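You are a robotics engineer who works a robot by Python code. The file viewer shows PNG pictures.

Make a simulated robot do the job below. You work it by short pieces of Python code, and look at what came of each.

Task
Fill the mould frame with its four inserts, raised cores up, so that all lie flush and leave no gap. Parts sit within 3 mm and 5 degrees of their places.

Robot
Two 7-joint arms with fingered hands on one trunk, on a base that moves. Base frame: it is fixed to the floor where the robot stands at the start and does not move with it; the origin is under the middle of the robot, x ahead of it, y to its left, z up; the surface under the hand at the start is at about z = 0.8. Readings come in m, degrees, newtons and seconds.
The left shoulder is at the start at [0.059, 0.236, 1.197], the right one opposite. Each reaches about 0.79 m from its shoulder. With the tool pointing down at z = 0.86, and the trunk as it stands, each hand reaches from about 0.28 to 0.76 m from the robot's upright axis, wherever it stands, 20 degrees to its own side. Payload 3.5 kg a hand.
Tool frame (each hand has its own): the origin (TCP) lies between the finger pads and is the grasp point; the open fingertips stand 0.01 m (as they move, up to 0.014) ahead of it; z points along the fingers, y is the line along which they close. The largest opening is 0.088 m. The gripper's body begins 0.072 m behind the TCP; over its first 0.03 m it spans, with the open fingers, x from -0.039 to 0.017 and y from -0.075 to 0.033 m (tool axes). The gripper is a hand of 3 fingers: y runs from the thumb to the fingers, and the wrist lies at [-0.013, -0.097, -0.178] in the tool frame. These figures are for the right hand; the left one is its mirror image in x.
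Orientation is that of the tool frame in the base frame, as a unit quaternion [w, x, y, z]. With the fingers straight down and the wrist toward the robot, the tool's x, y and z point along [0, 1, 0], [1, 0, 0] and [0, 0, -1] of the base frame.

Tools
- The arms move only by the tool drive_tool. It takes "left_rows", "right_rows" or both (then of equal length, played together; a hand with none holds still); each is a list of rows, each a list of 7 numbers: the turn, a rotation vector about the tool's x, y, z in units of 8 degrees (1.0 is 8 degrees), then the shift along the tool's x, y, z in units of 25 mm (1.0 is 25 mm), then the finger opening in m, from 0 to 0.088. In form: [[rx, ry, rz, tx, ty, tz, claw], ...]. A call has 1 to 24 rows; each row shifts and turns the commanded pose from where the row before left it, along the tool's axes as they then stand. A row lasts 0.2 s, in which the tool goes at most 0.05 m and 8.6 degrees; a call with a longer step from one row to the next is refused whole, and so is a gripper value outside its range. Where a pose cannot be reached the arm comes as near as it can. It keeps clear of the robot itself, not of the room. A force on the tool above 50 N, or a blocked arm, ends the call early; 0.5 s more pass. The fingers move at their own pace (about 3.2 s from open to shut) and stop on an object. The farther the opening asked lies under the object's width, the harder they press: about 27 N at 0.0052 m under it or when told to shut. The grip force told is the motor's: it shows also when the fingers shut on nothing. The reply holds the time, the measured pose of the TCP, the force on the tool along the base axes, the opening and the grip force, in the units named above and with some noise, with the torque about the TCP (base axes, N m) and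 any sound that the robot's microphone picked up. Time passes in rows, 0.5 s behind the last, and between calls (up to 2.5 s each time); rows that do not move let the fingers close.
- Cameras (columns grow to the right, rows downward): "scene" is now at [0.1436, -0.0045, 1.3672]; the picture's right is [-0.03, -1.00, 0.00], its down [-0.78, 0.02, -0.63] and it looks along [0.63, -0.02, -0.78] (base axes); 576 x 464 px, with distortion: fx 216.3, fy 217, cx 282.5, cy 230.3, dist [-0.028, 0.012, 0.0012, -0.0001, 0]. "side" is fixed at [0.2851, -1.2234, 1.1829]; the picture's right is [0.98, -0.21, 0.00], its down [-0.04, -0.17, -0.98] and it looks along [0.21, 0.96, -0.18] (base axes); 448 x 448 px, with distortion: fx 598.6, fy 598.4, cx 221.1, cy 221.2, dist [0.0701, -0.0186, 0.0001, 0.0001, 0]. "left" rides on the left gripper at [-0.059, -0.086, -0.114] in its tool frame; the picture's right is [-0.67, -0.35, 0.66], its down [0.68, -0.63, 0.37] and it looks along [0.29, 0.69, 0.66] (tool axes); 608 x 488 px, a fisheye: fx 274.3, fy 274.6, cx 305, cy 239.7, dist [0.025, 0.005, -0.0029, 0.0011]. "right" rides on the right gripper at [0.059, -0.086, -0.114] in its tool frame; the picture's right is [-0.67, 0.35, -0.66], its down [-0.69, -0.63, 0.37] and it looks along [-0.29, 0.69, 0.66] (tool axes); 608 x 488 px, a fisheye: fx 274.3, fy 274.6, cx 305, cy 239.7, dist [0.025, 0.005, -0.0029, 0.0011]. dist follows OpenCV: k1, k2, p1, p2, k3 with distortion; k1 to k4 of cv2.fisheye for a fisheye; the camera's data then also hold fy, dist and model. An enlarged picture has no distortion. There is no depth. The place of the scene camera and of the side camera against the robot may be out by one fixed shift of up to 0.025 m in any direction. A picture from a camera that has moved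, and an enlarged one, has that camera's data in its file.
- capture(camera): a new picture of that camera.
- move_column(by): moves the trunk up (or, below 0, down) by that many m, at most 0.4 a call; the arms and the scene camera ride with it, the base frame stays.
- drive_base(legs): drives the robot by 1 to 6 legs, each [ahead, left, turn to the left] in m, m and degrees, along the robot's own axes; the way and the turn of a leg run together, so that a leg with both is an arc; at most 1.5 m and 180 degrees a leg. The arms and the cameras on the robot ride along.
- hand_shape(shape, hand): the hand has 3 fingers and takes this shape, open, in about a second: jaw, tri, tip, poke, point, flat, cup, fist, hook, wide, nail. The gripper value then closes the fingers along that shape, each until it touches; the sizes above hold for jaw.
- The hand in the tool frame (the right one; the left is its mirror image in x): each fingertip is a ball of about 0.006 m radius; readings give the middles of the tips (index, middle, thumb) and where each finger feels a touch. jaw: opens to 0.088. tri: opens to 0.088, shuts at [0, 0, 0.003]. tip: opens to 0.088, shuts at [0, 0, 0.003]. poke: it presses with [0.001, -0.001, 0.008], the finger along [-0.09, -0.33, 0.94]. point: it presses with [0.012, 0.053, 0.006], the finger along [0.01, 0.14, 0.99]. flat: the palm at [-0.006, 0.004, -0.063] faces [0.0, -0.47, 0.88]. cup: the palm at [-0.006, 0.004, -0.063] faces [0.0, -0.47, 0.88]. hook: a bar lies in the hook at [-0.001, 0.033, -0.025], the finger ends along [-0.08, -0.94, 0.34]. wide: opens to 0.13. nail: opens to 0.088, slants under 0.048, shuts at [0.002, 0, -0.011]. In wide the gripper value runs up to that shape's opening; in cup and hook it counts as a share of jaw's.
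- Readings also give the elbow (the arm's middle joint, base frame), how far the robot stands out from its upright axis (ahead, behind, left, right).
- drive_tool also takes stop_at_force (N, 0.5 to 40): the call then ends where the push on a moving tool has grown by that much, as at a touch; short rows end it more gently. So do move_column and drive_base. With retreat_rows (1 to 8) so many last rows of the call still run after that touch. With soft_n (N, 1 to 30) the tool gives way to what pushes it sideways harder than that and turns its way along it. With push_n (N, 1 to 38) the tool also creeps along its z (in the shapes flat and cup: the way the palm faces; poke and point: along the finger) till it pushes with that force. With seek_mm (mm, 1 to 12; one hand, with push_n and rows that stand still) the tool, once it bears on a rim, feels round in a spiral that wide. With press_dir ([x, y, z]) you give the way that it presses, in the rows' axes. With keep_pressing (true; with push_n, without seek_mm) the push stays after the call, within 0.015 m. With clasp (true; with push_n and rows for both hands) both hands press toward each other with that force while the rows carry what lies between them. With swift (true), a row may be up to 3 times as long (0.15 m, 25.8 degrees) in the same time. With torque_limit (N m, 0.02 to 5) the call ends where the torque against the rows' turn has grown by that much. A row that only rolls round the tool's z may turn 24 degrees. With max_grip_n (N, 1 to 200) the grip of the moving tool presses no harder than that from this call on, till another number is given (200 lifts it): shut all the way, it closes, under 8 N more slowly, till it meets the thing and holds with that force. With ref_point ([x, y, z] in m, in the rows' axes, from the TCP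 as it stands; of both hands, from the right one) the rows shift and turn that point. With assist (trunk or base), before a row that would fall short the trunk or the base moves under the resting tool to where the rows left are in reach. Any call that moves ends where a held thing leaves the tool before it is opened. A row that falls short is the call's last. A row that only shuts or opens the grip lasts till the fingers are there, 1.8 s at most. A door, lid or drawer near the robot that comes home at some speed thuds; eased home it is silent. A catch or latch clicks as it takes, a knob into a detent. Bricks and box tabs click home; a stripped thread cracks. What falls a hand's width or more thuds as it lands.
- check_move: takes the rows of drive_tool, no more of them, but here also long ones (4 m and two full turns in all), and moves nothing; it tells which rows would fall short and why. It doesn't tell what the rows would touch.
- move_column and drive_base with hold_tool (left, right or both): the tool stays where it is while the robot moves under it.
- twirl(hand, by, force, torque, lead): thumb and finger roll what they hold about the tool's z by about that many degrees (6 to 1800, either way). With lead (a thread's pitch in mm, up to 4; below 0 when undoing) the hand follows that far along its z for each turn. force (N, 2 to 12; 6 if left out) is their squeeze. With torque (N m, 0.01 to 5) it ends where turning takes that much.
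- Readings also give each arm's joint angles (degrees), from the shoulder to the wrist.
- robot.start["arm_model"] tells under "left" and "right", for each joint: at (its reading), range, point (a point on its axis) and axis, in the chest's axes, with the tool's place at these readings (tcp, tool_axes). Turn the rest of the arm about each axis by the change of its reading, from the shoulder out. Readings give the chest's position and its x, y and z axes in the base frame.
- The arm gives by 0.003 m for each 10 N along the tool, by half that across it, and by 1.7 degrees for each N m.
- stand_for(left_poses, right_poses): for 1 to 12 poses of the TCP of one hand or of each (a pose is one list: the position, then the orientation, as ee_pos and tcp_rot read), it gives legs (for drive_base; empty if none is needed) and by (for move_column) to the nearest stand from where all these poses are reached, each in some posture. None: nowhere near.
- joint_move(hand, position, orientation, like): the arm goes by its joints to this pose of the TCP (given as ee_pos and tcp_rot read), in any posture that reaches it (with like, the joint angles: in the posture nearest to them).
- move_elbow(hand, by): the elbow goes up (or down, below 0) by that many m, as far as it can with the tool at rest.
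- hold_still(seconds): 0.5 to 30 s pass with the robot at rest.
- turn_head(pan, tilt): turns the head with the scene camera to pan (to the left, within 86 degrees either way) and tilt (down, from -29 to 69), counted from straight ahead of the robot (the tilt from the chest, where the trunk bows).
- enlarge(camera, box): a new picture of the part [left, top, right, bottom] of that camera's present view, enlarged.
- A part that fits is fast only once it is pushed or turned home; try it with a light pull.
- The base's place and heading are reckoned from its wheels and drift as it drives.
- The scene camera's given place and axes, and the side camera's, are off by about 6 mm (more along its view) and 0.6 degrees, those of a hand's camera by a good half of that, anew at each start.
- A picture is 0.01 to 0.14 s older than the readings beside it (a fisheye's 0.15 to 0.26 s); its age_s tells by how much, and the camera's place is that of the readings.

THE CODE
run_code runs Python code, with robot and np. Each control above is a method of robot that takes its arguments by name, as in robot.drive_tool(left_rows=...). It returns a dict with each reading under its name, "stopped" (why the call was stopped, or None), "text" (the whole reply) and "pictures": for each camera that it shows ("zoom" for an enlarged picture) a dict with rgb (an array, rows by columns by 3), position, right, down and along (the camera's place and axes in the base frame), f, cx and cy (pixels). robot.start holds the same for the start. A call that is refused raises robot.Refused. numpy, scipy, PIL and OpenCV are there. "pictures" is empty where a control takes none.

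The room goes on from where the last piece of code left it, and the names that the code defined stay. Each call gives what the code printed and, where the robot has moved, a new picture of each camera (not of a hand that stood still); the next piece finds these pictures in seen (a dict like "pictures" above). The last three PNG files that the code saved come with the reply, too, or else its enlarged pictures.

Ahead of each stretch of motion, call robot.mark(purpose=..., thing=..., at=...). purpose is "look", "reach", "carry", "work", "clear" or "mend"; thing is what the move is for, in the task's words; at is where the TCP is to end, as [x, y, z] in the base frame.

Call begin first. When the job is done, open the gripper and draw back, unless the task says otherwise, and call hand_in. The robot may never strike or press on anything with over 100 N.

Request:
begin()

```text
The code runs in /workdir/runs/start0.
clock: 0.0
left_ee_pos: [0.5447, 0.1308, 1.1345]
left_tcp_rot: [0.0, 0.707, 0.707, -0.001]
left_force: [0.4, 0.2, 0.1]
left_torque: [0.02, 0.03, 0.0]
left_opening: 0.0878
left_finger_force: 0.0
left_shape: jaw
left_fingertips: [[-0.0044, 0.0484, 0.002], [0.0096, 0.05, 0.0027], [0.0005, -0.0503, 0.0009]]
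left_joint angles: [70.6, -15.9, 23.7, 102.4, 41.7, -161.3, 60.1]
left_elbow: [0.2992, 0.1076, 1.0719]
right_ee_pos: [0.469, -0.3239, 1.0578]
right_tcp_rot: [-0.001, 0.707, 0.707, 0.0]
right_force: [0.5, 0.4, -0.3]
right_torque: [0.0, -0.03, 0.01]
right_opening: 0.0876
right_finger_force: 0.1
right_shape: jaw
right_fingertips: [[0.0055, 0.0482, 0.0016], [-0.0096, 0.0503, 0.0024], [-0.0005, -0.0491, 0.0008]]
right_joint angles: [34.2, 67.4, -6.1, 121.9, 95.0, -111.1, 76.5]
right_elbow: [0.1776, -0.4967, 1.1039]
trunk travel left (down, up): [-0.265, 0.19]
robot x, y, heading: [-0.0023, 0.0003, 0.0]
stands out: [0.609, 0.23, 0.318, 0.58]
chest position: [0.0018, -0.0016, 1.1883]
chest axes: [[0.995, 0.0001, -0.0995], [0.0, 1.0, 0.0014], [0.0995, -0.0014, 0.995]]
head pan, tilt: [-1.4, 45.5]
at 0 s; pictures: scene, right, left, side
```

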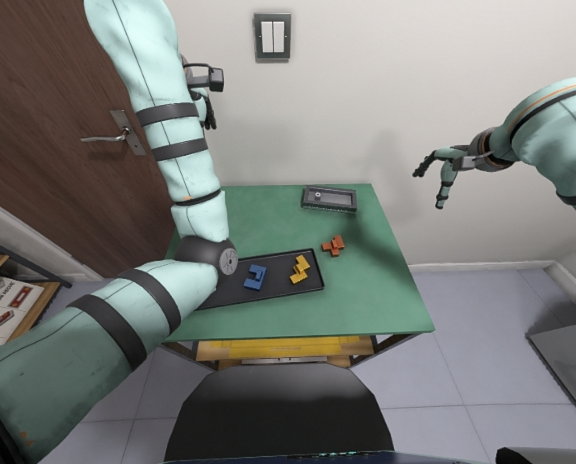

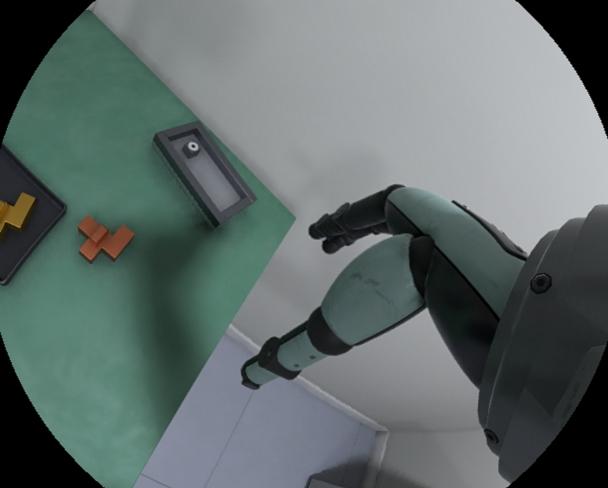

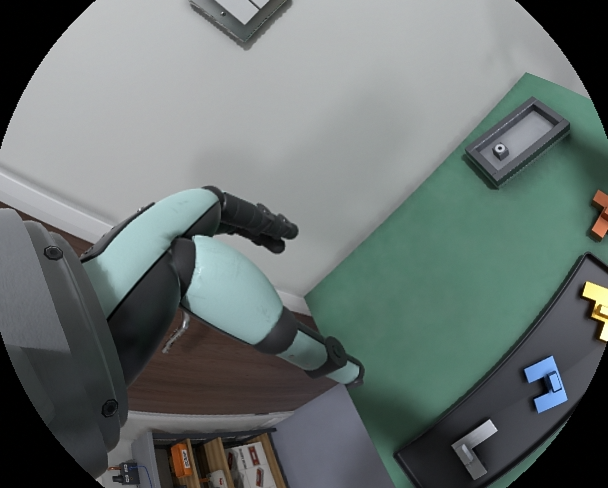

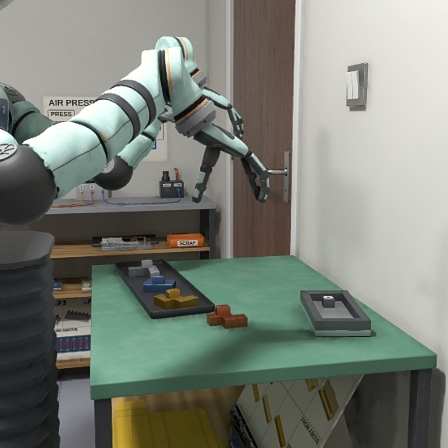

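```python
import os, cv2, json
from PIL import Image
print(os.getcwd(), os.listdir('.'))
S=robot.start
print(S.keys())
for k,v in S['pictures'].items():
    print(k,{a:(b if a!='rgb' else b.shape) for a,b in v.items()})
print(S['arm_model'])
Z={}
def zoom(cam,box,name=None):
    r=robot.enlarge(camera=cam,box=list(box))
    p=r['pictures']['zoom']
    if name: Z[name]=p
    return p
for n,c,b in [('s_frame','scene',[290,170,370,230]),('s_or','scene',[305,220,365,270]),('s_by','scene',[235,240,325,305])]:
    p=zoom(c,b,n); print(n,{a:(b if a!='rgb' else b.shape) for a,b in p.items()})
```

```text
/workdir/runs/start0 ['now.json', '.link', '.new', '.mark', '.shown', 'printed.txt', 'pics']
dict_keys(['stopped', 'text', 'clock', 'left_ee_pos', 'left_tcp_rot', 'left_force', 'left_torque', 'left_opening', 'left_finger_force', 'left_shape', 'left_fingertips', 'left_joint angles', 'left_elbow', 'right_ee_pos', 'right_tcp_rot', 'right_force', 'right_torque', 'right_opening', 'right_finger_force', 'right_shape', 'right_fingertips', 'right_joint angles', 'right_elbow', 'trunk travel left (down, up)', 'robot x, y, heading', 'stands out', 'chest position', 'chest axes', 'head pan, tilt', 'pictures', 'arm_model'])
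scene {'position': array([ 0.1436, -0.0045,  1.3672]), 'right': array([-0.0251, -0.9997,  0.0011]), 'down': array([-0.7789,  0.0189, -0.6269]), 'along': array([ 0.6267, -0.0166, -0.7791]), 'f': 216.3, 'cx': 282.5, 'cy': 230.3, 'fy': 217.0, 'dist': array([-0.028 ,  0.012 ,  0.0012, -0.0001,  0.    ]), 'model': 'radial', 'age_s': 0.021, 'rgb': (464, 576, 3)}
right {'position': array([ 0.3811, -0.2635,  1.172 ]), 'right': array([ 0.3493, -0.6707,  0.6543]), 'down': array([-0.6306, -0.6847, -0.3653]), 'along': array([ 0.6931, -0.285 , -0.6621]), 'f': 274.3, 'cx': 305.0, 'cy': 239.7, 'fy': 274.6, 'dist': array([ 0.025 ,  0.005 , -0.0029,  0.0011]), 'model': 'fisheye', 'age_s': 0.203, 'rgb': (488, 608, 3)}
left {'position': array([0.4595, 0.0732, 1.2457]), 'right': array([-0.3482, -0.6691, -0.6564]), 'down': array([-0.63  ,  0.6856, -0.3647]), 'along': array([ 0.6941,  0.2865, -0.6603]), 'f': 274.3, 'cx': 305.0, 'cy': 239.7, 'fy': 274.6, 'dist': array([ 0.025 ,  0.005 , -0.0029,  0.0011]), 'model': 'fisheye', 'age_s': 0.222, 'rgb': (488, 608, 3)}
side {'position': array([ 0.2851, -1.2234,  1.1829]), 'right': array([ 0.977 , -0.2133,  0.    ]), 'down': array([-0.0374, -0.1714, -0.9845]), 'along': array([ 0.21  ,  0.9618, -0.1754]), 'f': 598.6, 'cx': 221.1, 'cy': 221.2, 'fy': 598.4, 'dist': array([ 0.0701, -0.0186,  0.0001,  0.0001,  0.    ]), 'model': 'radial', 'age_s': 0.018, 'rgb': (448, 448, 3)}
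{'left': {'at': [70.63, -15.88, 23.68, 102.41, 41.66, -161.28, 60.1], 'range': [[-66.0, 170.0], [-23.0, 147.0], [-147.0, 147.0], [2.0, 144.0], [-164.0, 164.0], [-164.0, 164.0], [-172.0, 172.0]], 'point': [[0.0365, 0.1747, 0.0007], [0.0553, 0.2382, 0.0134], [0.1268, 0.1985, -0.0249], [0.3084, 0.1083, -0.0895], [0.3637, 0.113, -0.0113], [0.4271, 0.1483, 0.1691], [0.4644, 0.1482, 0.1287]], 'axis': [[0.0007, -0.9558, -0.2941], [0.329, -0.2775, 0.9026], [-0.7917, 0.4399, 0.4239], [-0.3393, -0.8936, 0.2939], [-0.326, -0.1813, -0.9278], [-0.8905, -0.4325, -0.1417], [-0.6789, 0.0008, 0.7342]], 'slides': [False, False, False, False, False, False, False], 'tcp': [0.5413, 0.1354, 0.0019], 'tool_axes': [[-0.0006, 1.0, -0.0017], [0.995, 0.0008, 0.1003], [0.1003, -0.0016, -0.995]]}, 'right': {'at': [34.21, 67.43, -6.06, 121.88, 94.99, -111.05, 76.52], 'range': [[-66.0, 170.0], [-23.0, 147.0], [-147.0, 147.0], [2.0, 144.0], [-164.0, 164.0], [-164.0, 164.0], [-172.0, 172.0]], 'point': [[0.0365, -0.1713, 0.0012], [0.0477, -0.2377, 0.0046], [0.0802, -0.3182, -0.0203], [0.1812, -0.4999, -0.0654], [0.2532, -0.4592, -0.0168], [0.3593, -0.333, 0.0861], [0.3966, -0.333, 0.0458]], 'axis': [[-0.001, -0.9549, 0.2969], [-0.8255, -0.1668, -0.5392], [0.3603, -0.8911, -0.2759], [-0.3449, -0.402, 0.8482], [0.5458, 0.6493, 0.5296], [0.9577, -0.2019, 0.2049], [0.679, -0.0015, -0.7341]], 'slides': [False, False, False, False, False, False, False], 'tcp': [0.4735, -0.3206, -0.0811], 'tool_axes': [[0.0004, 1.0, -0.0016], [0.9949, -0.0003, 0.1005], [0.1005, -0.0017, -0.9949]]}}
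s_frame {'position': array([ 0.1436, -0.0045,  1.3672]), 'right': array([-0.0251, -0.9997,  0.0011]), 'down': array([-0.7789,  0.0189, -0.6269]), 'along': array([ 0.6267, -0.0166, -0.7791]), 'f': 1546.5, 'cx': -53.8, 'cy': 448.1, 'age_s': 0.021, 'rgb': (461, 576, 3)}
s_or {'position': array([ 0.1436, -0.0045,  1.3672]), 'right': array([-0.0251, -0.9997,  0.0011]), 'down': array([-0.7789,  0.0189, -0.6269]), 'along': array([ 0.6267, -0.0166, -0.7791]), 'f': 1992.6, 'cx': -197.6, 'cy': 94.9, 'age_s': 0.021, 'rgb': (461, 576, 3)}
s_by {'position': array([ 0.1436, -0.0045,  1.3672]), 'right': array([-0.0251, -0.9997,  0.0011]), 'down': array([-0.7789,  0.0189, -0.6269]), 'along': array([ 0.6267, -0.0166, -0.7791]), 'f': 1379.7, 'cx': 303.7, 'cy': -38.7, 'age_s': 0.021, 'rgb': (461, 576, 3)}
at 0 s; pictures: 002_zoom.png, 003_zoom.png, 004_zoom.png
```

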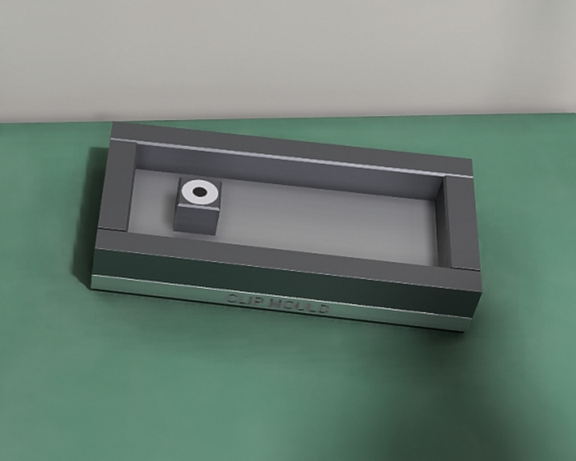

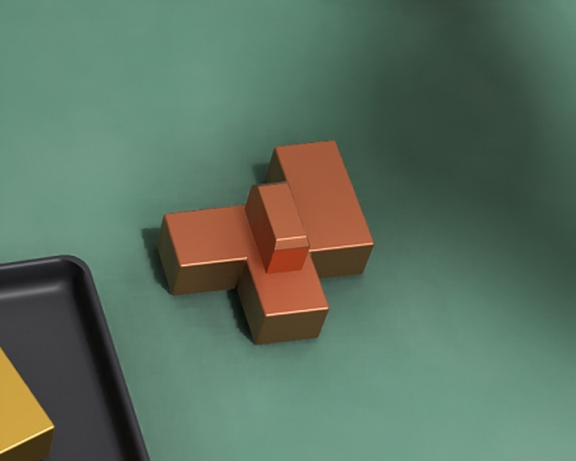

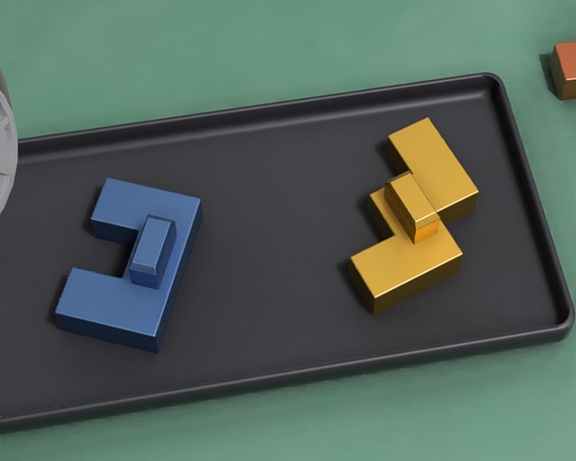

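```python
for n,c,b in [('l_gr','left',[435,405,515,485]),('l_fr','left',[460,90,580,195]),('r_fr','right',[145,115,265,235])]:
    p=zoom(c,b,n); print(n,{a:(b if a!='rgb' else b.shape) for a,b in p.items()})
```

```text
l_gr {'position': array([0.4595, 0.0732, 1.2457]), 'right': array([-0.3482, -0.6691, -0.6564]), 'down': array([-0.63  ,  0.6856, -0.3647]), 'along': array([ 0.6941,  0.2865, -0.6603]), 'f': 389.0, 'cx': -226.4, 'cy': -226.4, 'age_s': 0.222, 'rgb': (608, 608, 3)}
l_fr {'position': array([0.4595, 0.0732, 1.2457]), 'right': array([-0.3482, -0.6691, -0.6564]), 'down': array([-0.63  ,  0.6856, -0.3647]), 'along': array([ 0.6941,  0.2865, -0.6603]), 'f': 550.8, 'cx': -349.0, 'cy': 614.1, 'age_s': 0.222, 'rgb': (608, 608, 3)}
r_fr {'position': array([ 0.3811, -0.2635,  1.172 ]), 'right': array([ 0.3493, -0.6707,  0.6543]), 'down': array([-0.6306, -0.6847, -0.3653]), 'along': array([ 0.6931, -0.285 , -0.6621]), 'f': 1090.2, 'cx': 767.7, 'cy': 612.3, 'age_s': 0.203, 'rgb': (608, 608, 3)}
at 0 s; pictures: 005_zoom.png, 006_zoom.png, 007_zoom.png
```

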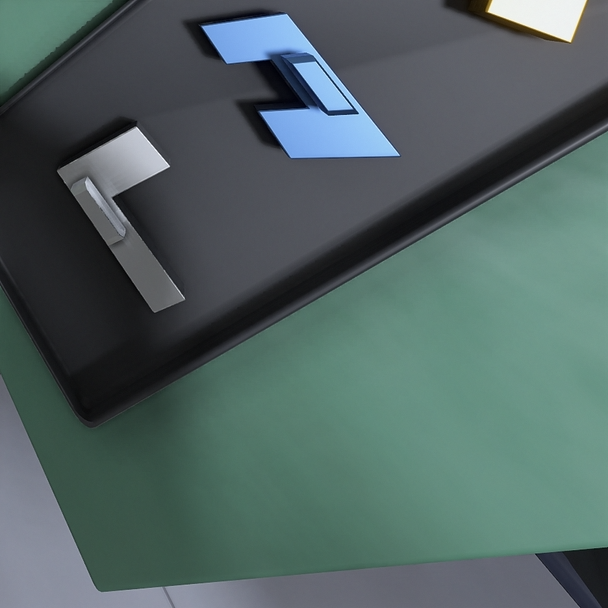

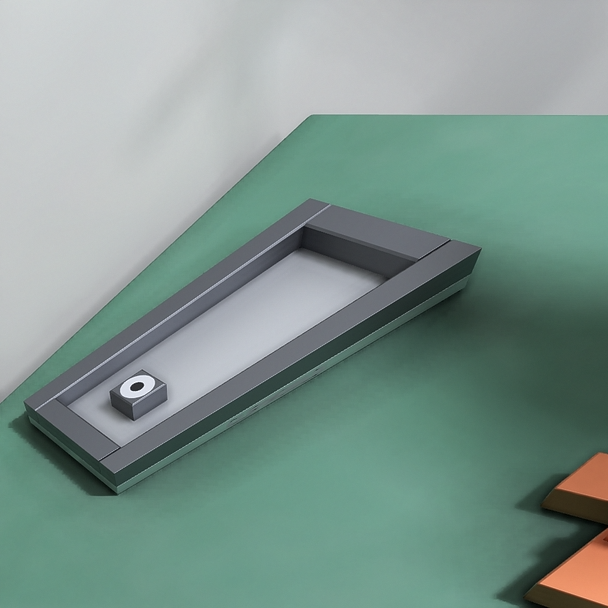

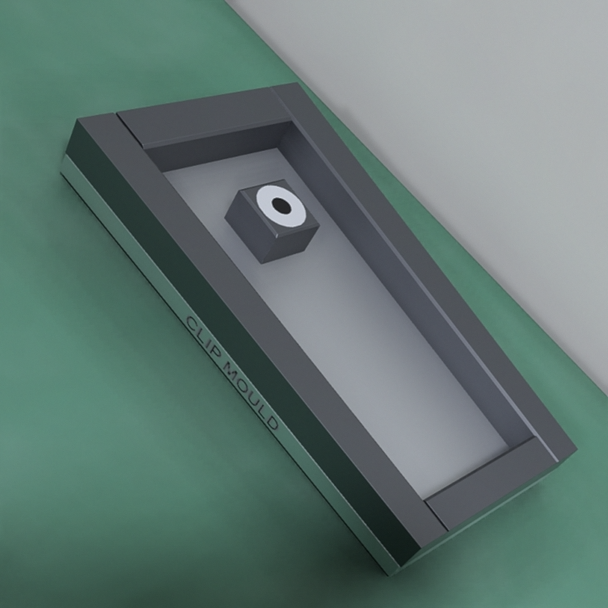

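```python
for n,c,b in [('d_fr','side',[295,275,380,345]),('d_or','side',[190,285,265,345]),('d_tr','side',[115,245,205,320])]:
    p=zoom(c,b,n); print(n,{a:(b if a!='rgb' else b.shape) for a,b in p.items()})
```

```text
d_fr {'position': array([ 0.2851, -1.2234,  1.1829]), 'right': array([ 0.977 , -0.2133,  0.    ]), 'down': array([-0.0374, -0.1714, -0.9845]), 'along': array([ 0.21  ,  0.9618, -0.1754]), 'f': 3174.2, 'cx': -390.2, 'cy': -244.9, 'age_s': 0.018, 'rgb': (448, 448, 3)}
d_or {'position': array([ 0.2851, -1.2234,  1.1829]), 'right': array([ 0.977 , -0.2133,  0.    ]), 'down': array([-0.0374, -0.1714, -0.9845]), 'along': array([ 0.21  ,  0.9618, -0.1754]), 'f': 3578.7, 'cx': 185.7, 'cy': -335.9, 'age_s': 0.018, 'rgb': (448, 448, 3)}
d_tr {'position': array([ 0.2851, -1.2234,  1.1829]), 'right': array([ 0.977 , -0.2133,  0.    ]), 'down': array([-0.0374, -0.1714, -0.9845]), 'along': array([ 0.21  ,  0.9618, -0.1754]), 'f': 2988.2, 'cx': 528.3, 'cy': -81.7, 'age_s': 0.018, 'rgb': (448, 448, 3)}
at 0 s; pictures: 008_zoom.png, 009_zoom.png, 010_zoom.png
```

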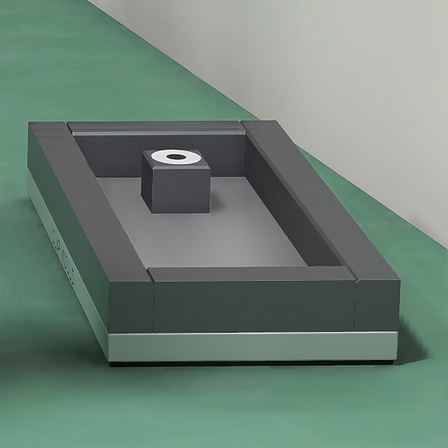

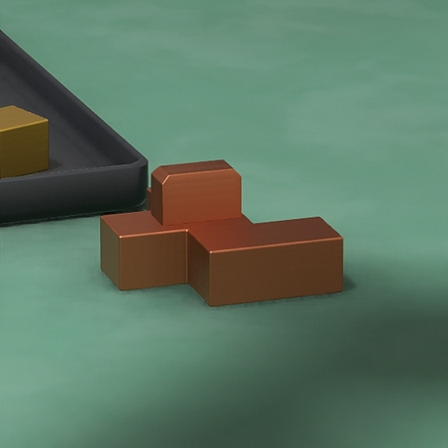

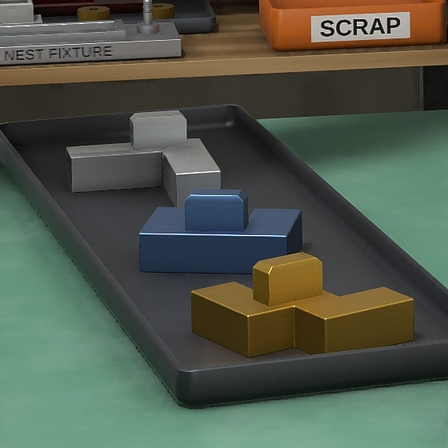

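```python
from scipy.spatial.transform import Rotation as Rot
from scipy.optimize import least_squares
np.set_printoptions(precision=4,suppress=True,linewidth=160)
def camR(p):
    M=np.array([p['right'],p['down'],p['along']],float)
    u,s,vt=np.linalg.svd(M); return u@vt
def ray(p,uv):
    uv=np.array(uv,float).reshape(-1,2)
    if 'model' in p:
        K=np.array([[p['f'],0,p['cx']],[0,p['fy'],p['cy']],[0,0,1.]])
        if p['model']=='fisheye': n=cv2.fisheye.undistortPoints(uv.reshape(-1,1,2),K,np.array(p['dist'],float)).reshape(-1,2)
        else: n=cv2.undistortPoints(uv.reshape(-1,1,2),K,np.array(p['dist'],float)).reshape(-1,2)
    else: n=(uv-[p['cx'],p['cy']])/p['f']
    d=np.c_[n,np.ones(len(n))]@camR(p)
    return d/np.linalg.norm(d,axis=1,keepdims=True)
def onz(p,uv,z):
    d=ray(p,uv); o=np.array(p['position'])
    return o+d*((z-o[2])/d[:,2])[:,None]
def proj(p,P):
    P=np.array(P,float).reshape(-1,3)
    c=(P-p['position'])@camR(p).T
    if 'model' in p:
        K=np.array([[p['f'],0,p['cx']],[0,p['fy'],p['cy']],[0,0,1.]])
        if p['model']=='fisheye':
            return cv2.fisheye.projectPoints(c.reshape(-1,1,3),np.zeros(3),np.zeros(3),K,np.array(p['dist'],float))[0].reshape(-1,2)
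        return cv2.projectPoints(c,np.zeros(3),np.zeros(3),K,np.array(p['dist'],float))[0].reshape(-1,2)
    return c[:,:2]/c[:,2:]*p['f']+[p['cx'],p['cy']]
def tri(obs):
    A=np.zeros((3,3));b=np.zeros(3)
    for p,uv in obs:
        d=ray(p,uv)[0];M=np.eye(3)-np.outer(d,d);A+=M;b+=M@p['position']
    X=np.linalg.solve(A,b)
    return X,[round(float(np.linalg.norm(np.cross(X-p['position'],ray(p,uv)[0]))),4) for p,uv in obs]
# frame outer top corners: near-left, far-left, far-right, near-right
cs={'s_frame':[(95,248),(113,121),(472,158),(482,291)],'r_fr':[(77,120),(299,83),(577,449),(421,543)],'l_fr':[(113,473),(24,402),(310,198),(483,248)],'d_fr':[(28,122),(276,120),(400,280),(108,281)]}
for i in range(4):
    print(i,tri([(Z[k],cs[k][i]) for k in cs]),tri([(Z[k],cs[k][i]) for k in ['r_fr','l_fr']]),tri([(Z[k],cs[k][i]) for k in ['s_frame','d_fr']]))
```

```text
0 (array([ 0.6847, -0.0946,  0.8261]), [0.0148, 0.0137, 0.0126, 0.0127]) (array([ 0.6683, -0.0942,  0.8283]), [0.0016, 0.0016]) (array([ 0.7006, -0.0933,  0.8272]), [0.0028, 0.0028])
1 (array([ 0.7815, -0.1132,  0.825 ]), [0.0153, 0.0118, 0.014, 0.0109]) (array([ 0.7623, -0.1129,  0.8284]), [0.0003, 0.0003]) (array([ 0.7965, -0.111 ,  0.8278]), [0.0034, 0.0034])
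2 (array([ 0.7448, -0.2977,  0.8264]), [0.0164, 0.0115, 0.0136, 0.0095]) (array([ 0.7279, -0.2947,  0.8281]), [0.0005, 0.0005]) (array([ 0.759 , -0.2955,  0.8295]), [0.0041, 0.0041])
3 (array([ 0.6482, -0.2779,  0.8278]), [0.0156, 0.0118, 0.0138, 0.0113]) (array([ 0.6326, -0.2749,  0.8298]), [0.0001, 0.0001]) (array([ 0.6629, -0.2776,  0.8295]), [0.0035, 0.0035])
at 0 s; pictures: none, as the robot has not moved
```

```python
print('orange',[tri([(Z['s_or'],a),(Z['d_or'],b)]) for a,b in [((335,141),(343,237)),((373,242),(210,251)),((328,308),(120,236)),((363,273),(210,306))]])
for nm,k,pts,z in [('F','s_or',[(164,215),(275,148),(335,141),(373,242),(310,250),(328,308),(264,316),(247,258),(180,266)],0.818),
 ('W','s_by',[(388,137),(428,118),(479,191),(438,211),(462,254),(374,296),(350,257),(394,236),(370,196)],0.821),
 ('U','s_by',[(107,178),(201,199),(157,336),(55,312),(72,268),(123,279),(139,229),(91,219)],0.821),
 ('V','l_gr',[(57,170),(136,126),(170,166),(112,198),(185,299),(155,312)],0.821)]:
    P=onz(Z[k],pts,z);print(nm);print(P[:,:2]);print(np.linalg.norm(np.roll(P,-1,0)-P,axis=1))
for n,c,b in [('r_or','right',[70,205,140,275]),('l_u','left',[515,350,575,415]),('r_w','right',[0,185,50,240])]:
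    p=zoom(c,b,n); print(n,{a:(b if a!='rgb' else b.shape) for a,b in p.items() if a in('f','cx','cy')})
```

```text
orange [(array([ 0.5595, -0.201 ,  0.816 ]), [0.0019, 0.0019]), (array([ 0.5166, -0.2055,  0.8162]), [0.002, 0.002]), (array([ 0.492 , -0.1857,  0.8157]), [0.0013, 0.0013]), (array([ 0.5162, -0.2059,  0.7986]), [0.0017, 0.0017])]
F
[[ 0.5304 -0.1369]
 [ 0.5578 -0.1793]
 [ 0.5603 -0.2007]
 [ 0.5177 -0.2052]
 [ 0.515  -0.1835]
 [ 0.4921 -0.1852]
 [ 0.4896 -0.1638]
 [ 0.5123 -0.162 ]
 [ 0.5097 -0.1393]]
[0.0505 0.0215 0.0429 0.0218 0.0229 0.0215 0.0228 0.0229 0.0209]
W
[[ 0.4781 -0.0524]
 [ 0.4879 -0.0716]
 [ 0.4489 -0.0914]
 [ 0.4394 -0.0721]
 [ 0.4182 -0.0807]
 [ 0.3996 -0.0414]
 [ 0.418  -0.0321]
 [ 0.4276 -0.0518]
 [ 0.4476 -0.0424]]
[0.0216 0.0437 0.0215 0.0228 0.0435 0.0206 0.0219 0.0221 0.0321]
U
[[0.4597 0.0757]
 [0.448  0.0331]
 [0.384  0.0501]
 [0.3957 0.0935]
 [0.4158 0.0879]
 [0.4101 0.0657]
 [0.4338 0.06  ]
 [0.4392 0.0814]]
[0.0442 0.0662 0.045  0.0208 0.023  0.0243 0.0221 0.0213]
V
[[0.4028 0.2132]
 [0.4062 0.1485]
 [0.3854 0.1473]
 [0.3823 0.1911]
 [0.3388 0.1893]
 [0.3376 0.2092]]
[0.0647 0.0209 0.0439 0.0436 0.02   0.0654]
r_or {'f': 1362.3, 'cx': 1531.7, 'cy': 301.9}
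l_u {'f': 375.8, 'cx': -198.0, 'cy': -198.0}
r_w {'f': 990.2, 'cx': 1878.3, 'cy': 471.2}
at 0 s; pictures: 011_zoom.png, 012_zoom.png, 013_zoom.png
```

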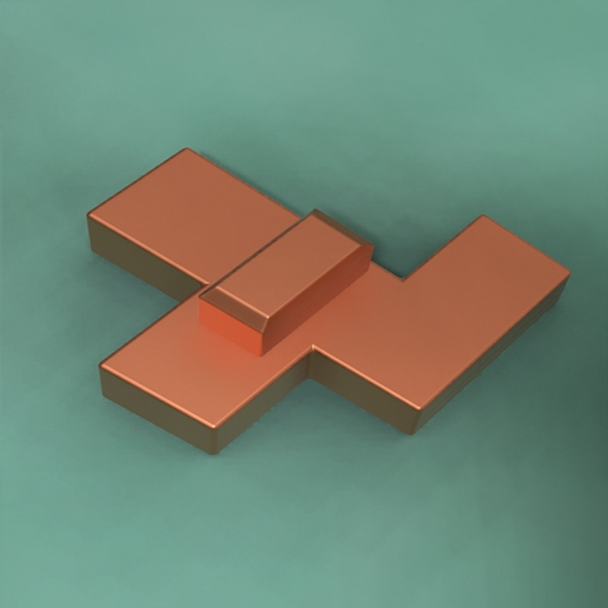

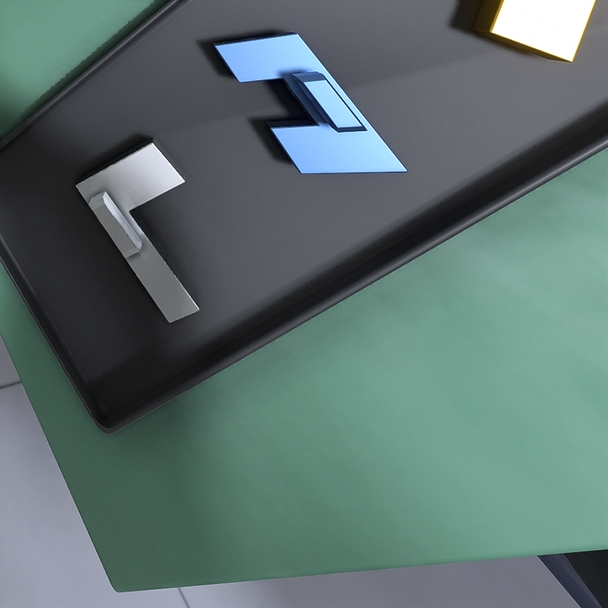

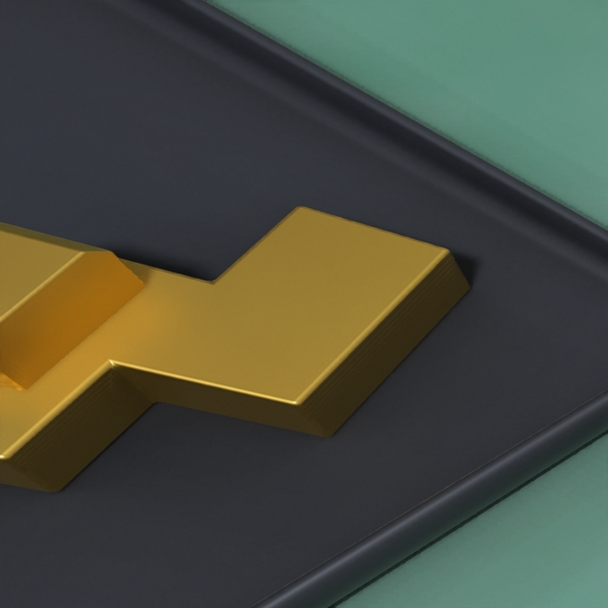

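```python
P=onz(Z['s_frame'],cs['s_frame']+[(200,191.5)],0.827)
c0=P[:4].mean(0); u=(P[3]+P[2]-P[0]-P[1]);u/=np.linalg.norm(u); v=np.cross([0,0,1],u)
print((P-c0)@np.array([u,v]).T)
cells={'F':[(-1,0),(0,0),(0,1),(0,-1),(1,-1)],'W':[(1,-1),(0,-1),(0,0),(-1,0),(-1,1)],'U':[(-1,1),(-1,0),(0,0),(1,0),(1,1)],'V':[(-2,0),(-1,0),(0,0),(0,-1),(0,-2)]}
def rotc(c,k):
    for _ in range(k): c=[(-y,x) for x,y in c]
    return c
# board in axes like base: X away (-1..1), Y left (-3..3); pin at (0,2)
board={(x,y) for x in(-1,0,1) for y in range(-3,4)}-{(0,2)}
sols=[]
def rec(free,left,cur):
    if not left: sols.append(cur);return
    n=left[0]
    for k in range(4):
        for ox in range(-3,4):
            for oy in range(-5,6):
                s={(x+ox,y+oy) for x,y in rotc(cells[n],k)}
                if s<=free: rec(free-s,left[1:],cur+[(n,k,ox,oy,s)])
rec(board,list(cells),[])
for s in sols:
    print([t[:4] for t in s])
    for x in(1,0,-1): print(''.join(next((t[0] for t in s if (x,y) in t[4]),'o') for y in range(3,-4,-1)))
for n,c,b in [('l_v2','left',[440,410,500,470]),('l_v3','left',[430,400,480,450]),('d_v','side',[120,250,175,290])]:
    p=zoom(c,b,n); print(n,{a:(b if a!='rgb' else b.shape) for a,b in p.items() if a in('f','cx','cy')})
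```

```text
[[-0.0949 -0.0498]
 [-0.0949  0.0498]
 [ 0.0951  0.0498]
 [ 0.0947 -0.0498]
 [-0.0453  0.0006]]
[('F', 1, 0, -1), ('W', 1, 0, 1), ('U', 0, 0, -3), ('V', 1, -1, 3)]
VWWFFUU
VoWWFFU
VVVWFUU
l_v2 {'f': 1006.7, 'cx': -592.5, 'cy': -778.4}
l_v3 {'f': 1453.3, 'cx': -776.7, 'cy': -1025.1}
d_v {'f': 4887.8, 'cx': 823.9, 'cy': -173.9}
at 0 s; pictures: 014_zoom.png, 015_zoom.png, 016_zoom.png
```

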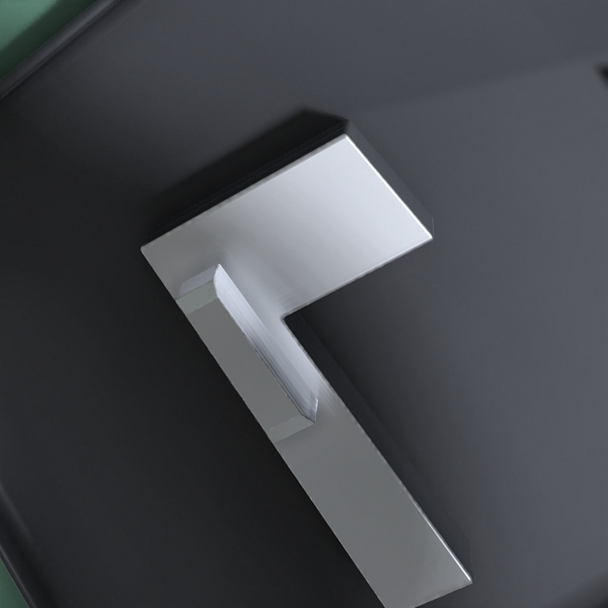

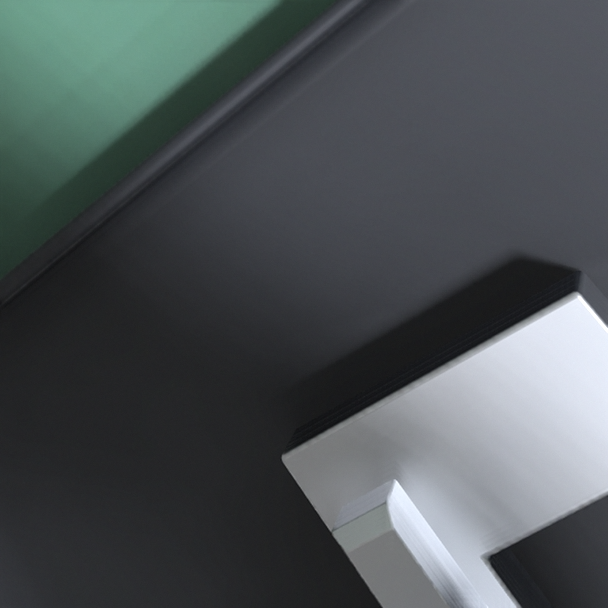

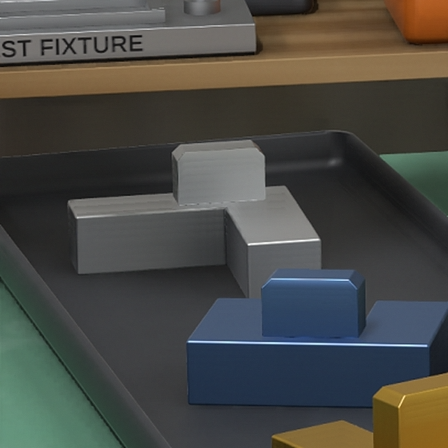

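```python
R0=np.array([[0,1,0],[1,0,0],[0,0,-1.]]).T
def Rz(a): return Rot.from_euler('z',a,degrees=True).as_matrix()
def q_of(R): 
    q=Rot.from_matrix(R).as_quat(); return [float(q[3]),*map(float,q[:3])]
def R_of(q): return Rot.from_quat([q[1],q[2],q[3],q[0]]).as_matrix()
def pose(p,yaw): return [*map(float,p),*q_of(Rz(yaw)@R0)]
pk={'V':((0.38,0.20,0.83),-87),'U':((0.389,0.052,0.83),-105),'W':((0.414,-0.058,0.83),-63),'F':((0.492,-0.172,0.826),-84)}
pl={'V':((0.686,-0.139,0.837),-11),'W':((0.702,-0.172,0.837),-11),'F':((0.694,-0.216,0.837),-11),'U':((0.685,-0.26,0.837),-101)}
for n in pk:
    for h in('left','right'):
        for d in (0,180):
            try:
                r=robot.stand_for(**{h+'_poses':[pose(pk[n][0],pk[n][1]+d),pose(pl[n][0],pl[n][1]+d)]})
                print(n,h,d,r['text'])
            except Exception as e: print(n,h,d,e)
r=robot.stand_for(left_poses=[pose(*pk[n]) for n in pk]+[pose(*pl[n]) for n in pl]);print(r)
```

```text
V left 0 legs: [[0.0, -0.225, 0.0]]
by: -0.2
V left 180 legs: [[0.3, -0.675, 0.0], [0.0, 0.0, 15.0]]
by: -0.2
V right 0 legs: [[0.0, 0.225, 0.0]]
by: -0.2
V right 180 legs: [[0.525, 0.6, 0.0]]
by: -0.1
U left 0 legs: [[0.0, 0.0, -90.0]]
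by: -0.1
U left 180 legs: [[0.225, -0.675, 0.0]]
by: 0.0
U right 0 legs: [[0.0, 0.075, 0.0]]
by: -0.2
U right 180 legs: [[0.0, -0.15, 0.0]]
by: -0.2
W left 0 legs: [[0.0, -0.3, 0.0]]
by: -0.2
W left 180 legs: [[0.375, -0.675, 0.0]]
by: 0.0
W right 0 legs: []
by: -0.2
W right 180 legs: [[0.3, -0.675, 0.0], [0.0, 0.0, 90.0]]
by: -0.2
F left 0 legs: [[0.0, -0.3, 0.0]]
by: -0.2
F left 180 legs: [[0.375, -0.675, 0.0]]
by: 0.0
F right 0 legs: []
by: -0.2
F right 180 legs: [[0.375, -0.675, 0.0], [0.0, 0.0, 90.0]]
by: 0.0
{'stopped': None, 'text': 'legs: [[0.0, 0.0, -90.0]]\nby: -0.2', 'legs': [[0.0, 0.0, -90.0]], 'by': -0.2, 'pictures': {}}
at 0 s; pictures: scene, side
```

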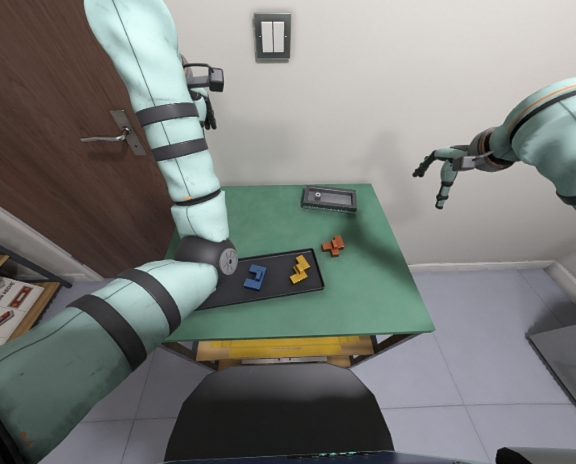

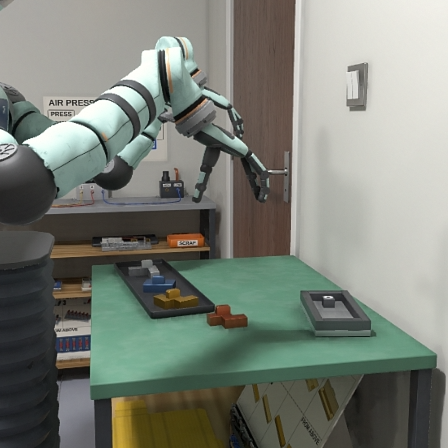

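```python
import time
AM=S['arm_model']
def fk(hand,q,all=False):
    m=AM[hand];T=np.eye(4);pts=[]
    for i in range(7):
        a=np.array(m['axis'][i]);a/=np.linalg.norm(a);p=np.array(m['point'][i])
        pts.append(T[:3,:3]@p+T[:3,3])
        R=cv2.Rodrigues(a*np.radians(q[i]-m['at'][i]))[0]
        Ti=np.eye(4);Ti[:3,:3]=R;Ti[:3,3]=p-R@p;T=T@Ti
    P=T[:3,:3]@np.array(m['tcp'])+T[:3,3];R=T[:3,:3]@np.array(m['tool_axes']).T
    return (P,R,np.array(pts)) if all else (P,R)
t=time.time()
for z in (0.70,0.84,0.98):
    out=[]
    for x in np.arange(0.70,0.96,0.03):
        r=robot.stand_for(right_poses=[pose((x,-0.225,z),0)])
        out.append((round(x,2),r['by'],r['legs']))
    print(z,out,time.time()-t)
```

```text
0.7 [(np.float64(0.7), -0.2, []), (np.float64(0.73), -0.2, []), (np.float64(0.76), -0.2, []), (np.float64(0.79), -0.2, [[-0.075, -0.225, 0.0], [0.0, 0.0, 60.0]]), (np.float64(0.82), -0.2, [[0.0, -0.3, 0.0], [0.0, 0.0, 90.0]]), (np.float64(0.85), -0.1, [[0.3, -0.675, 0.0], [0.0, 0.0, 90.0]]), (np.float64(0.88), -0.1, [[0.3, -0.675, 0.0], [0.0, 0.0, 90.0]]), (np.float64(0.91), -0.2, [[0.225, -0.675, 0.0], [0.0, 0.0, 90.0]]), (np.float64(0.94), -0.1, [[0.375, -0.675, 0.0], [0.0, 0.0, 90.0]])] 3.1435773372650146
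0.84 [(np.float64(0.7), -0.2, []), (np.float64(0.73), -0.2, []), (np.float64(0.76), -0.2, []), (np.float64(0.79), -0.1, [[0.0, -0.225, 0.0], [0.0, 0.0, 90.0]]), (np.float64(0.82), -0.1, [[0.0, -0.3, 0.0], [0.0, 0.0, 90.0]]), (np.float64(0.85), 0.0, [[0.3, -0.675, 0.0], [0.0, 0.0, 90.0]]), (np.float64(0.88), 0.0, [[0.375, -0.675, 0.0], [0.0, 0.0, 90.0]]), (np.float64(0.91), 0.0, [[0.375, -0.675, 0.0], [0.0, 0.0, 90.0]]), (np.float64(0.94), -0.1, [[0.3, -0.675, 0.0], [0.0, 0.0, 90.0]])] 7.238631963729858
0.98 [(np.float64(0.7), -0.2, []), (np.float64(0.73), 0.0, [[-0.075, -0.15, 0.0], [0.0, 0.0, 60.0]]), (np.float64(0.76), 0.0, [[0.0, -0.075, 0.0], [0.0, 0.0, 90.0]]), (np.float64(0.79), 0.0, [[0.0, -0.15, 0.0], [0.0, 0.0, 90.0]]), (np.float64(0.82), 0.0, [[0.0, -0.225, 0.0], [0.0, 0.0, 90.0]]), (np.float64(0.85), 0.0, [[0.0, -0.225, 0.0], [0.0, 0.0, 90.0]]), (np.float64(0.88), 0.0, [[0.3, -0.675, 0.0], [0.0, 0.0, 90.0]]), (np.float64(0.91), 0.0, [[0.3, -0.675, 0.0], [0.0, 0.0, 90.0]]), (np.float64(0.94), 0.0, [[0.375, -0.675, 0.0], [0.0, 0.0, 90.0]])] 12.073490619659424
at 0 s; pictures: scene, side
```

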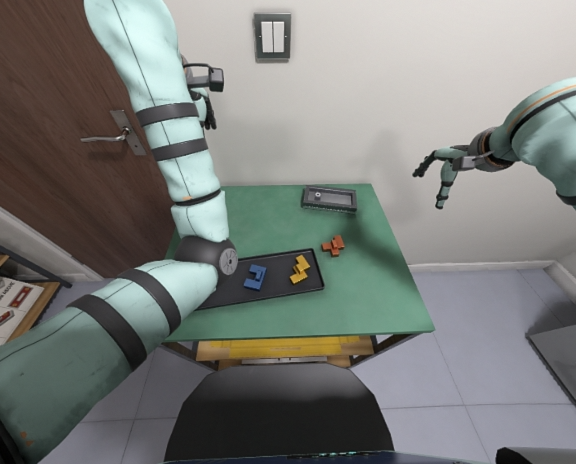

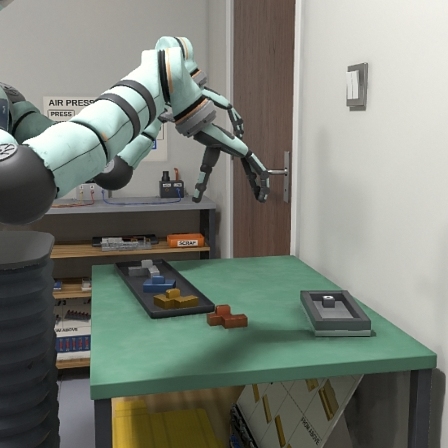

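```python
def rows_from(P0,R0_,way,claw):
    """way: list of (P,R); one row each"""
    rows=[];P=np.array(P0,float);R=R0_
    for i,(P1,R1) in enumerate(way):
        rv=Rot.from_matrix(R.T@R1).as_rotvec(degrees=True)/8
        t=R.T@(np.array(P1)-P)/0.025
        c=claw[i] if hasattr(claw,'__len__') else claw
        rows.append([*map(float,rv),*map(float,t),float(c)]);P=np.array(P1,float);R=R1
    return rows
last=S
def cur(h,r=None):
    r=r or last
    return np.array(r[h+'_ee_pos']),R_of(r[h+'_tcp_rot'])
def chk(h,way,claw=0.04):
    r=robot.check_move(**{h+'_rows':rows_from(*cur(h),[(np.array(p),Rz(y)@R0) for p,y in way],claw)});return r['text']
for n in pk:
    for h,d in (('right',0),('right',180),('left',0)):
        print(n,h,d,'pick:',chk(h,[(pk[n][0],pk[n][1]+d)]))
        print(n,h,d,'place:',chk(h,[(pl[n][0],pl[n][1]+d)]))
```

```text
V right 0 pick: right hand would fall short: row 1 (row 1: the arm would meet the robot's body; short by 0.272 m and 41.0 degrees; no clear posture reaches the last pose from here; it does with the base 0.212 m ahead and 0.212 to the left; with assist the robot looks for a place from which the rows are in reach)
right fingertips at the last pose, as now bent (base frame): [[0.386, 0.152, 0.829], [0.372, 0.151, 0.828], [0.376, 0.251, 0.83]]
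V right 0 place: every row is in reach
right fingertips at the last pose, as now bent (base frame): [[0.734, -0.142, 0.836], [0.732, -0.156, 0.835], [0.636, -0.128, 0.837]]
V right 180 pick: every row is in reach
right fingertips at the last pose, as now bent (base frame): [[0.371, 0.25, 0.829], [0.385, 0.251, 0.828], [0.381, 0.151, 0.83]]
V right 180 place: right hand would fall short: row 1 (row 1: the arm is stretched; short by 0.138 m and 64.0 degrees; no clear posture reaches the last pose from here; it does with the base 0.2 m ahead and 0.0 to the left and the trunk moved by -0.15; with assist the robot looks for a place from which the rows are in reach)
right fingertips at the last pose, as now bent (base frame): [[0.636, -0.134, 0.836], [0.637, -0.12, 0.835], [0.734, -0.148, 0.837]]
V left 0 pick: left hand would fall short: row 1 (row 1: the arm would meet the robot's body; short by 0.322 m and 79.0 degrees; another posture of the arm reaches the last pose; with assist the robot looks for a place from which the rows are in reach)
left fingertips at the last pose, as now bent (base frame): [[0.376, 0.154, 0.829], [0.39, 0.153, 0.828], [0.376, 0.253, 0.831]]
V left 0 place: left hand would fall short: row 1 (row 1: the arm is stretched; short by 0.089 m and 2.0 degrees; the last pose is in reach with the trunk moved by -0.25 m; with assist the robot looks for a place from which the rows are in reach)
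left fingertips at the last pose, as now bent (base frame): [[0.732, -0.15, 0.836], [0.736, -0.137, 0.835], [0.636, -0.126, 0.837]]
U right 0 pick: right hand would fall short: row 1 (row 1: the arm would meet the robot's body; short by 0.207 m and 48.0 degrees; another posture of the arm reaches the last pose; with assist the robot looks for a place from which the rows are in reach)
right fingertips at the last pose, as now bent (base frame): [[0.38, 0.004, 0.829], [0.366, 0.007, 0.828], [0.401, 0.101, 0.83]]
U right 0 place: right hand would fall short: row 1 (row 1: the arm is stretched; short by 0.051 m and 16.0 degrees; the last pose is in reach with the trunk moved by -0.2 m; with assist the robot looks for a place from which the rows are in reach)
right fingertips at the last pose, as now bent (base frame): [[0.679, -0.308, 0.837], [0.665, -0.306, 0.836], [0.693, -0.21, 0.838]]
U right 180 pick: every row is in reach
right fingertips at the last pose, as now bent (base frame): [[0.396, 0.102, 0.829], [0.409, 0.099, 0.828], [0.375, 0.005, 0.83]]
U right 180 place: right hand would fall short: row 1 (row 1: the arm is stretched; short by 0.056 m and 14.0 degrees; the last pose is in reach with the trunk moved by -0.2 m; with assist the robot looks for a place from which the rows are in reach)
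right fingertips at the last pose, as now bent (base frame): [[0.688, -0.21, 0.837], [0.702, -0.212, 0.836], [0.674, -0.308, 0.838]]
U left 0 pick: left hand would fall short: row 1 (row 1: the arm would meet the robot's body; short by 0.318 m and 95.0 degrees; another posture of the arm reaches the last pose; with assist the robot looks for a place from which the rows are in reach)
left fingertips at the last pose, as now bent (base frame): [[0.37, 0.009, 0.829], [0.383, 0.004, 0.828], [0.401, 0.103, 0.83]]
U left 0 place: left hand would fall short: row 1 (row 1: the arm is stretched; short by 0.201 m and 40.0 degrees; no clear posture reaches the last pose from here; it does with the base 0.141 m ahead and -0.141 to the left and the trunk moved by -0.15; with assist the robot looks for a place from which the rows are in reach)
left fingertips at the last pose, as now bent (base frame): [[0.67, -0.304, 0.836], [0.683, -0.308, 0.835], [0.693, -0.208, 0.837]]
W right 0 pick: right hand would fall short: row 1 (row 1: joint 7 at its end (1 is at the shoulder); short by 0.134 m and 24.0 degrees; the last pose is in reach with the trunk moved by 0.05 m; with assist the robot looks for a place from which the rows are in reach)
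right fingertips at the last pose, as now bent (base frame): [[0.439, -0.098, 0.829], [0.427, -0.106, 0.828], [0.39, -0.012, 0.83]]
W right 0 place: every row is in reach
right fingertips at the last pose, as now bent (base frame): [[0.75, -0.175, 0.837], [0.748, -0.189, 0.836], [0.652, -0.161, 0.837]]
W right 180 pick: every row is in reach
right fingertips at the last pose, as now bent (base frame): [[0.386, -0.016, 0.829], [0.398, -0.008, 0.828], [0.435, -0.101, 0.83]]
W right 180 place: right hand would fall short: row 1 (row 1: the arm is stretched; short by 0.144 m and 68.0 degrees; no clear posture reaches the last pose from here; it does with the base 0.2 m ahead and 0.0 to the left and the trunk moved by -0.15; with assist the robot looks for a place from which the rows are in reach)
right fingertips at the last pose, as now bent (base frame): [[0.652, -0.167, 0.836], [0.653, -0.153, 0.835], [0.75, -0.181, 0.838]]
W left 0 pick: every row is in reach
left fingertips at the last pose, as now bent (base frame): [[0.431, -0.101, 0.829], [0.444, -0.096, 0.828], [0.39, -0.011, 0.83]]
W left 0 place: left hand would fall short: row 1 (row 1: the arm is stretched; short by 0.126 m and 3.0 degrees; no clear posture reaches the last pose from here; it does with the base 0.1 m ahead and 0.0 to the left and the trunk moved by -0.15; with assist the robot looks for a place from which the rows are in reach)
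left fingertips at the last pose, as now bent (base frame): [[0.748, -0.183, 0.836], [0.752, -0.17, 0.835], [0.652, -0.159, 0.837]]
F right 0 pick: every row is in reach
right fingertips at the last pose, as now bent (base frame): [[0.501, -0.219, 0.825], [0.487, -0.222, 0.824], [0.485, -0.121, 0.826]]
F right 0 place: every row is in reach
right fingertips at the last pose, as now bent (base frame): [[0.742, -0.219, 0.837], [0.74, -0.233, 0.836], [0.644, -0.205, 0.838]]
F right 180 pick: every row is in reach
right fingertips at the last pose, as now bent (base frame): [[0.481, -0.123, 0.825], [0.494, -0.12, 0.824], [0.496, -0.221, 0.826]]
F right 180 place: right hand would fall short: row 1 (row 1: the arm is stretched; short by 0.135 m and 68.0 degrees; no clear posture reaches the last pose from here; it does with the base 0.2 m ahead and 0.0 to the left and the trunk moved by -0.15; with assist the robot looks for a place from which the rows are in reach)
right fingertips at the last pose, as now bent (base frame): [[0.644, -0.211, 0.837], [0.645, -0.197, 0.836], [0.742, -0.225, 0.838]]
F left 0 pick: every row is in reach
left fingertips at the last pose, as now bent (base frame): [[0.491, -0.218, 0.825], [0.505, -0.218, 0.824], [0.486, -0.119, 0.826]]
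F left 0 place: left hand would fall short: row 1 (row 1: the arm is stretched; short by 0.153 m and 3.0 degrees; no clear posture reaches the last pose from here; it does with the base 0.071 m ahead and -0.071 to the left and the trunk moved by -0.15; with assist the robot looks for a place from which the rows are in reach)
left fingertips at the last pose, as now bent (base frame): [[0.74, -0.227, 0.836], [0.744, -0.214, 0.835], [0.644, -0.203, 0.837]]
at 0 s; pictures: scene, side
```

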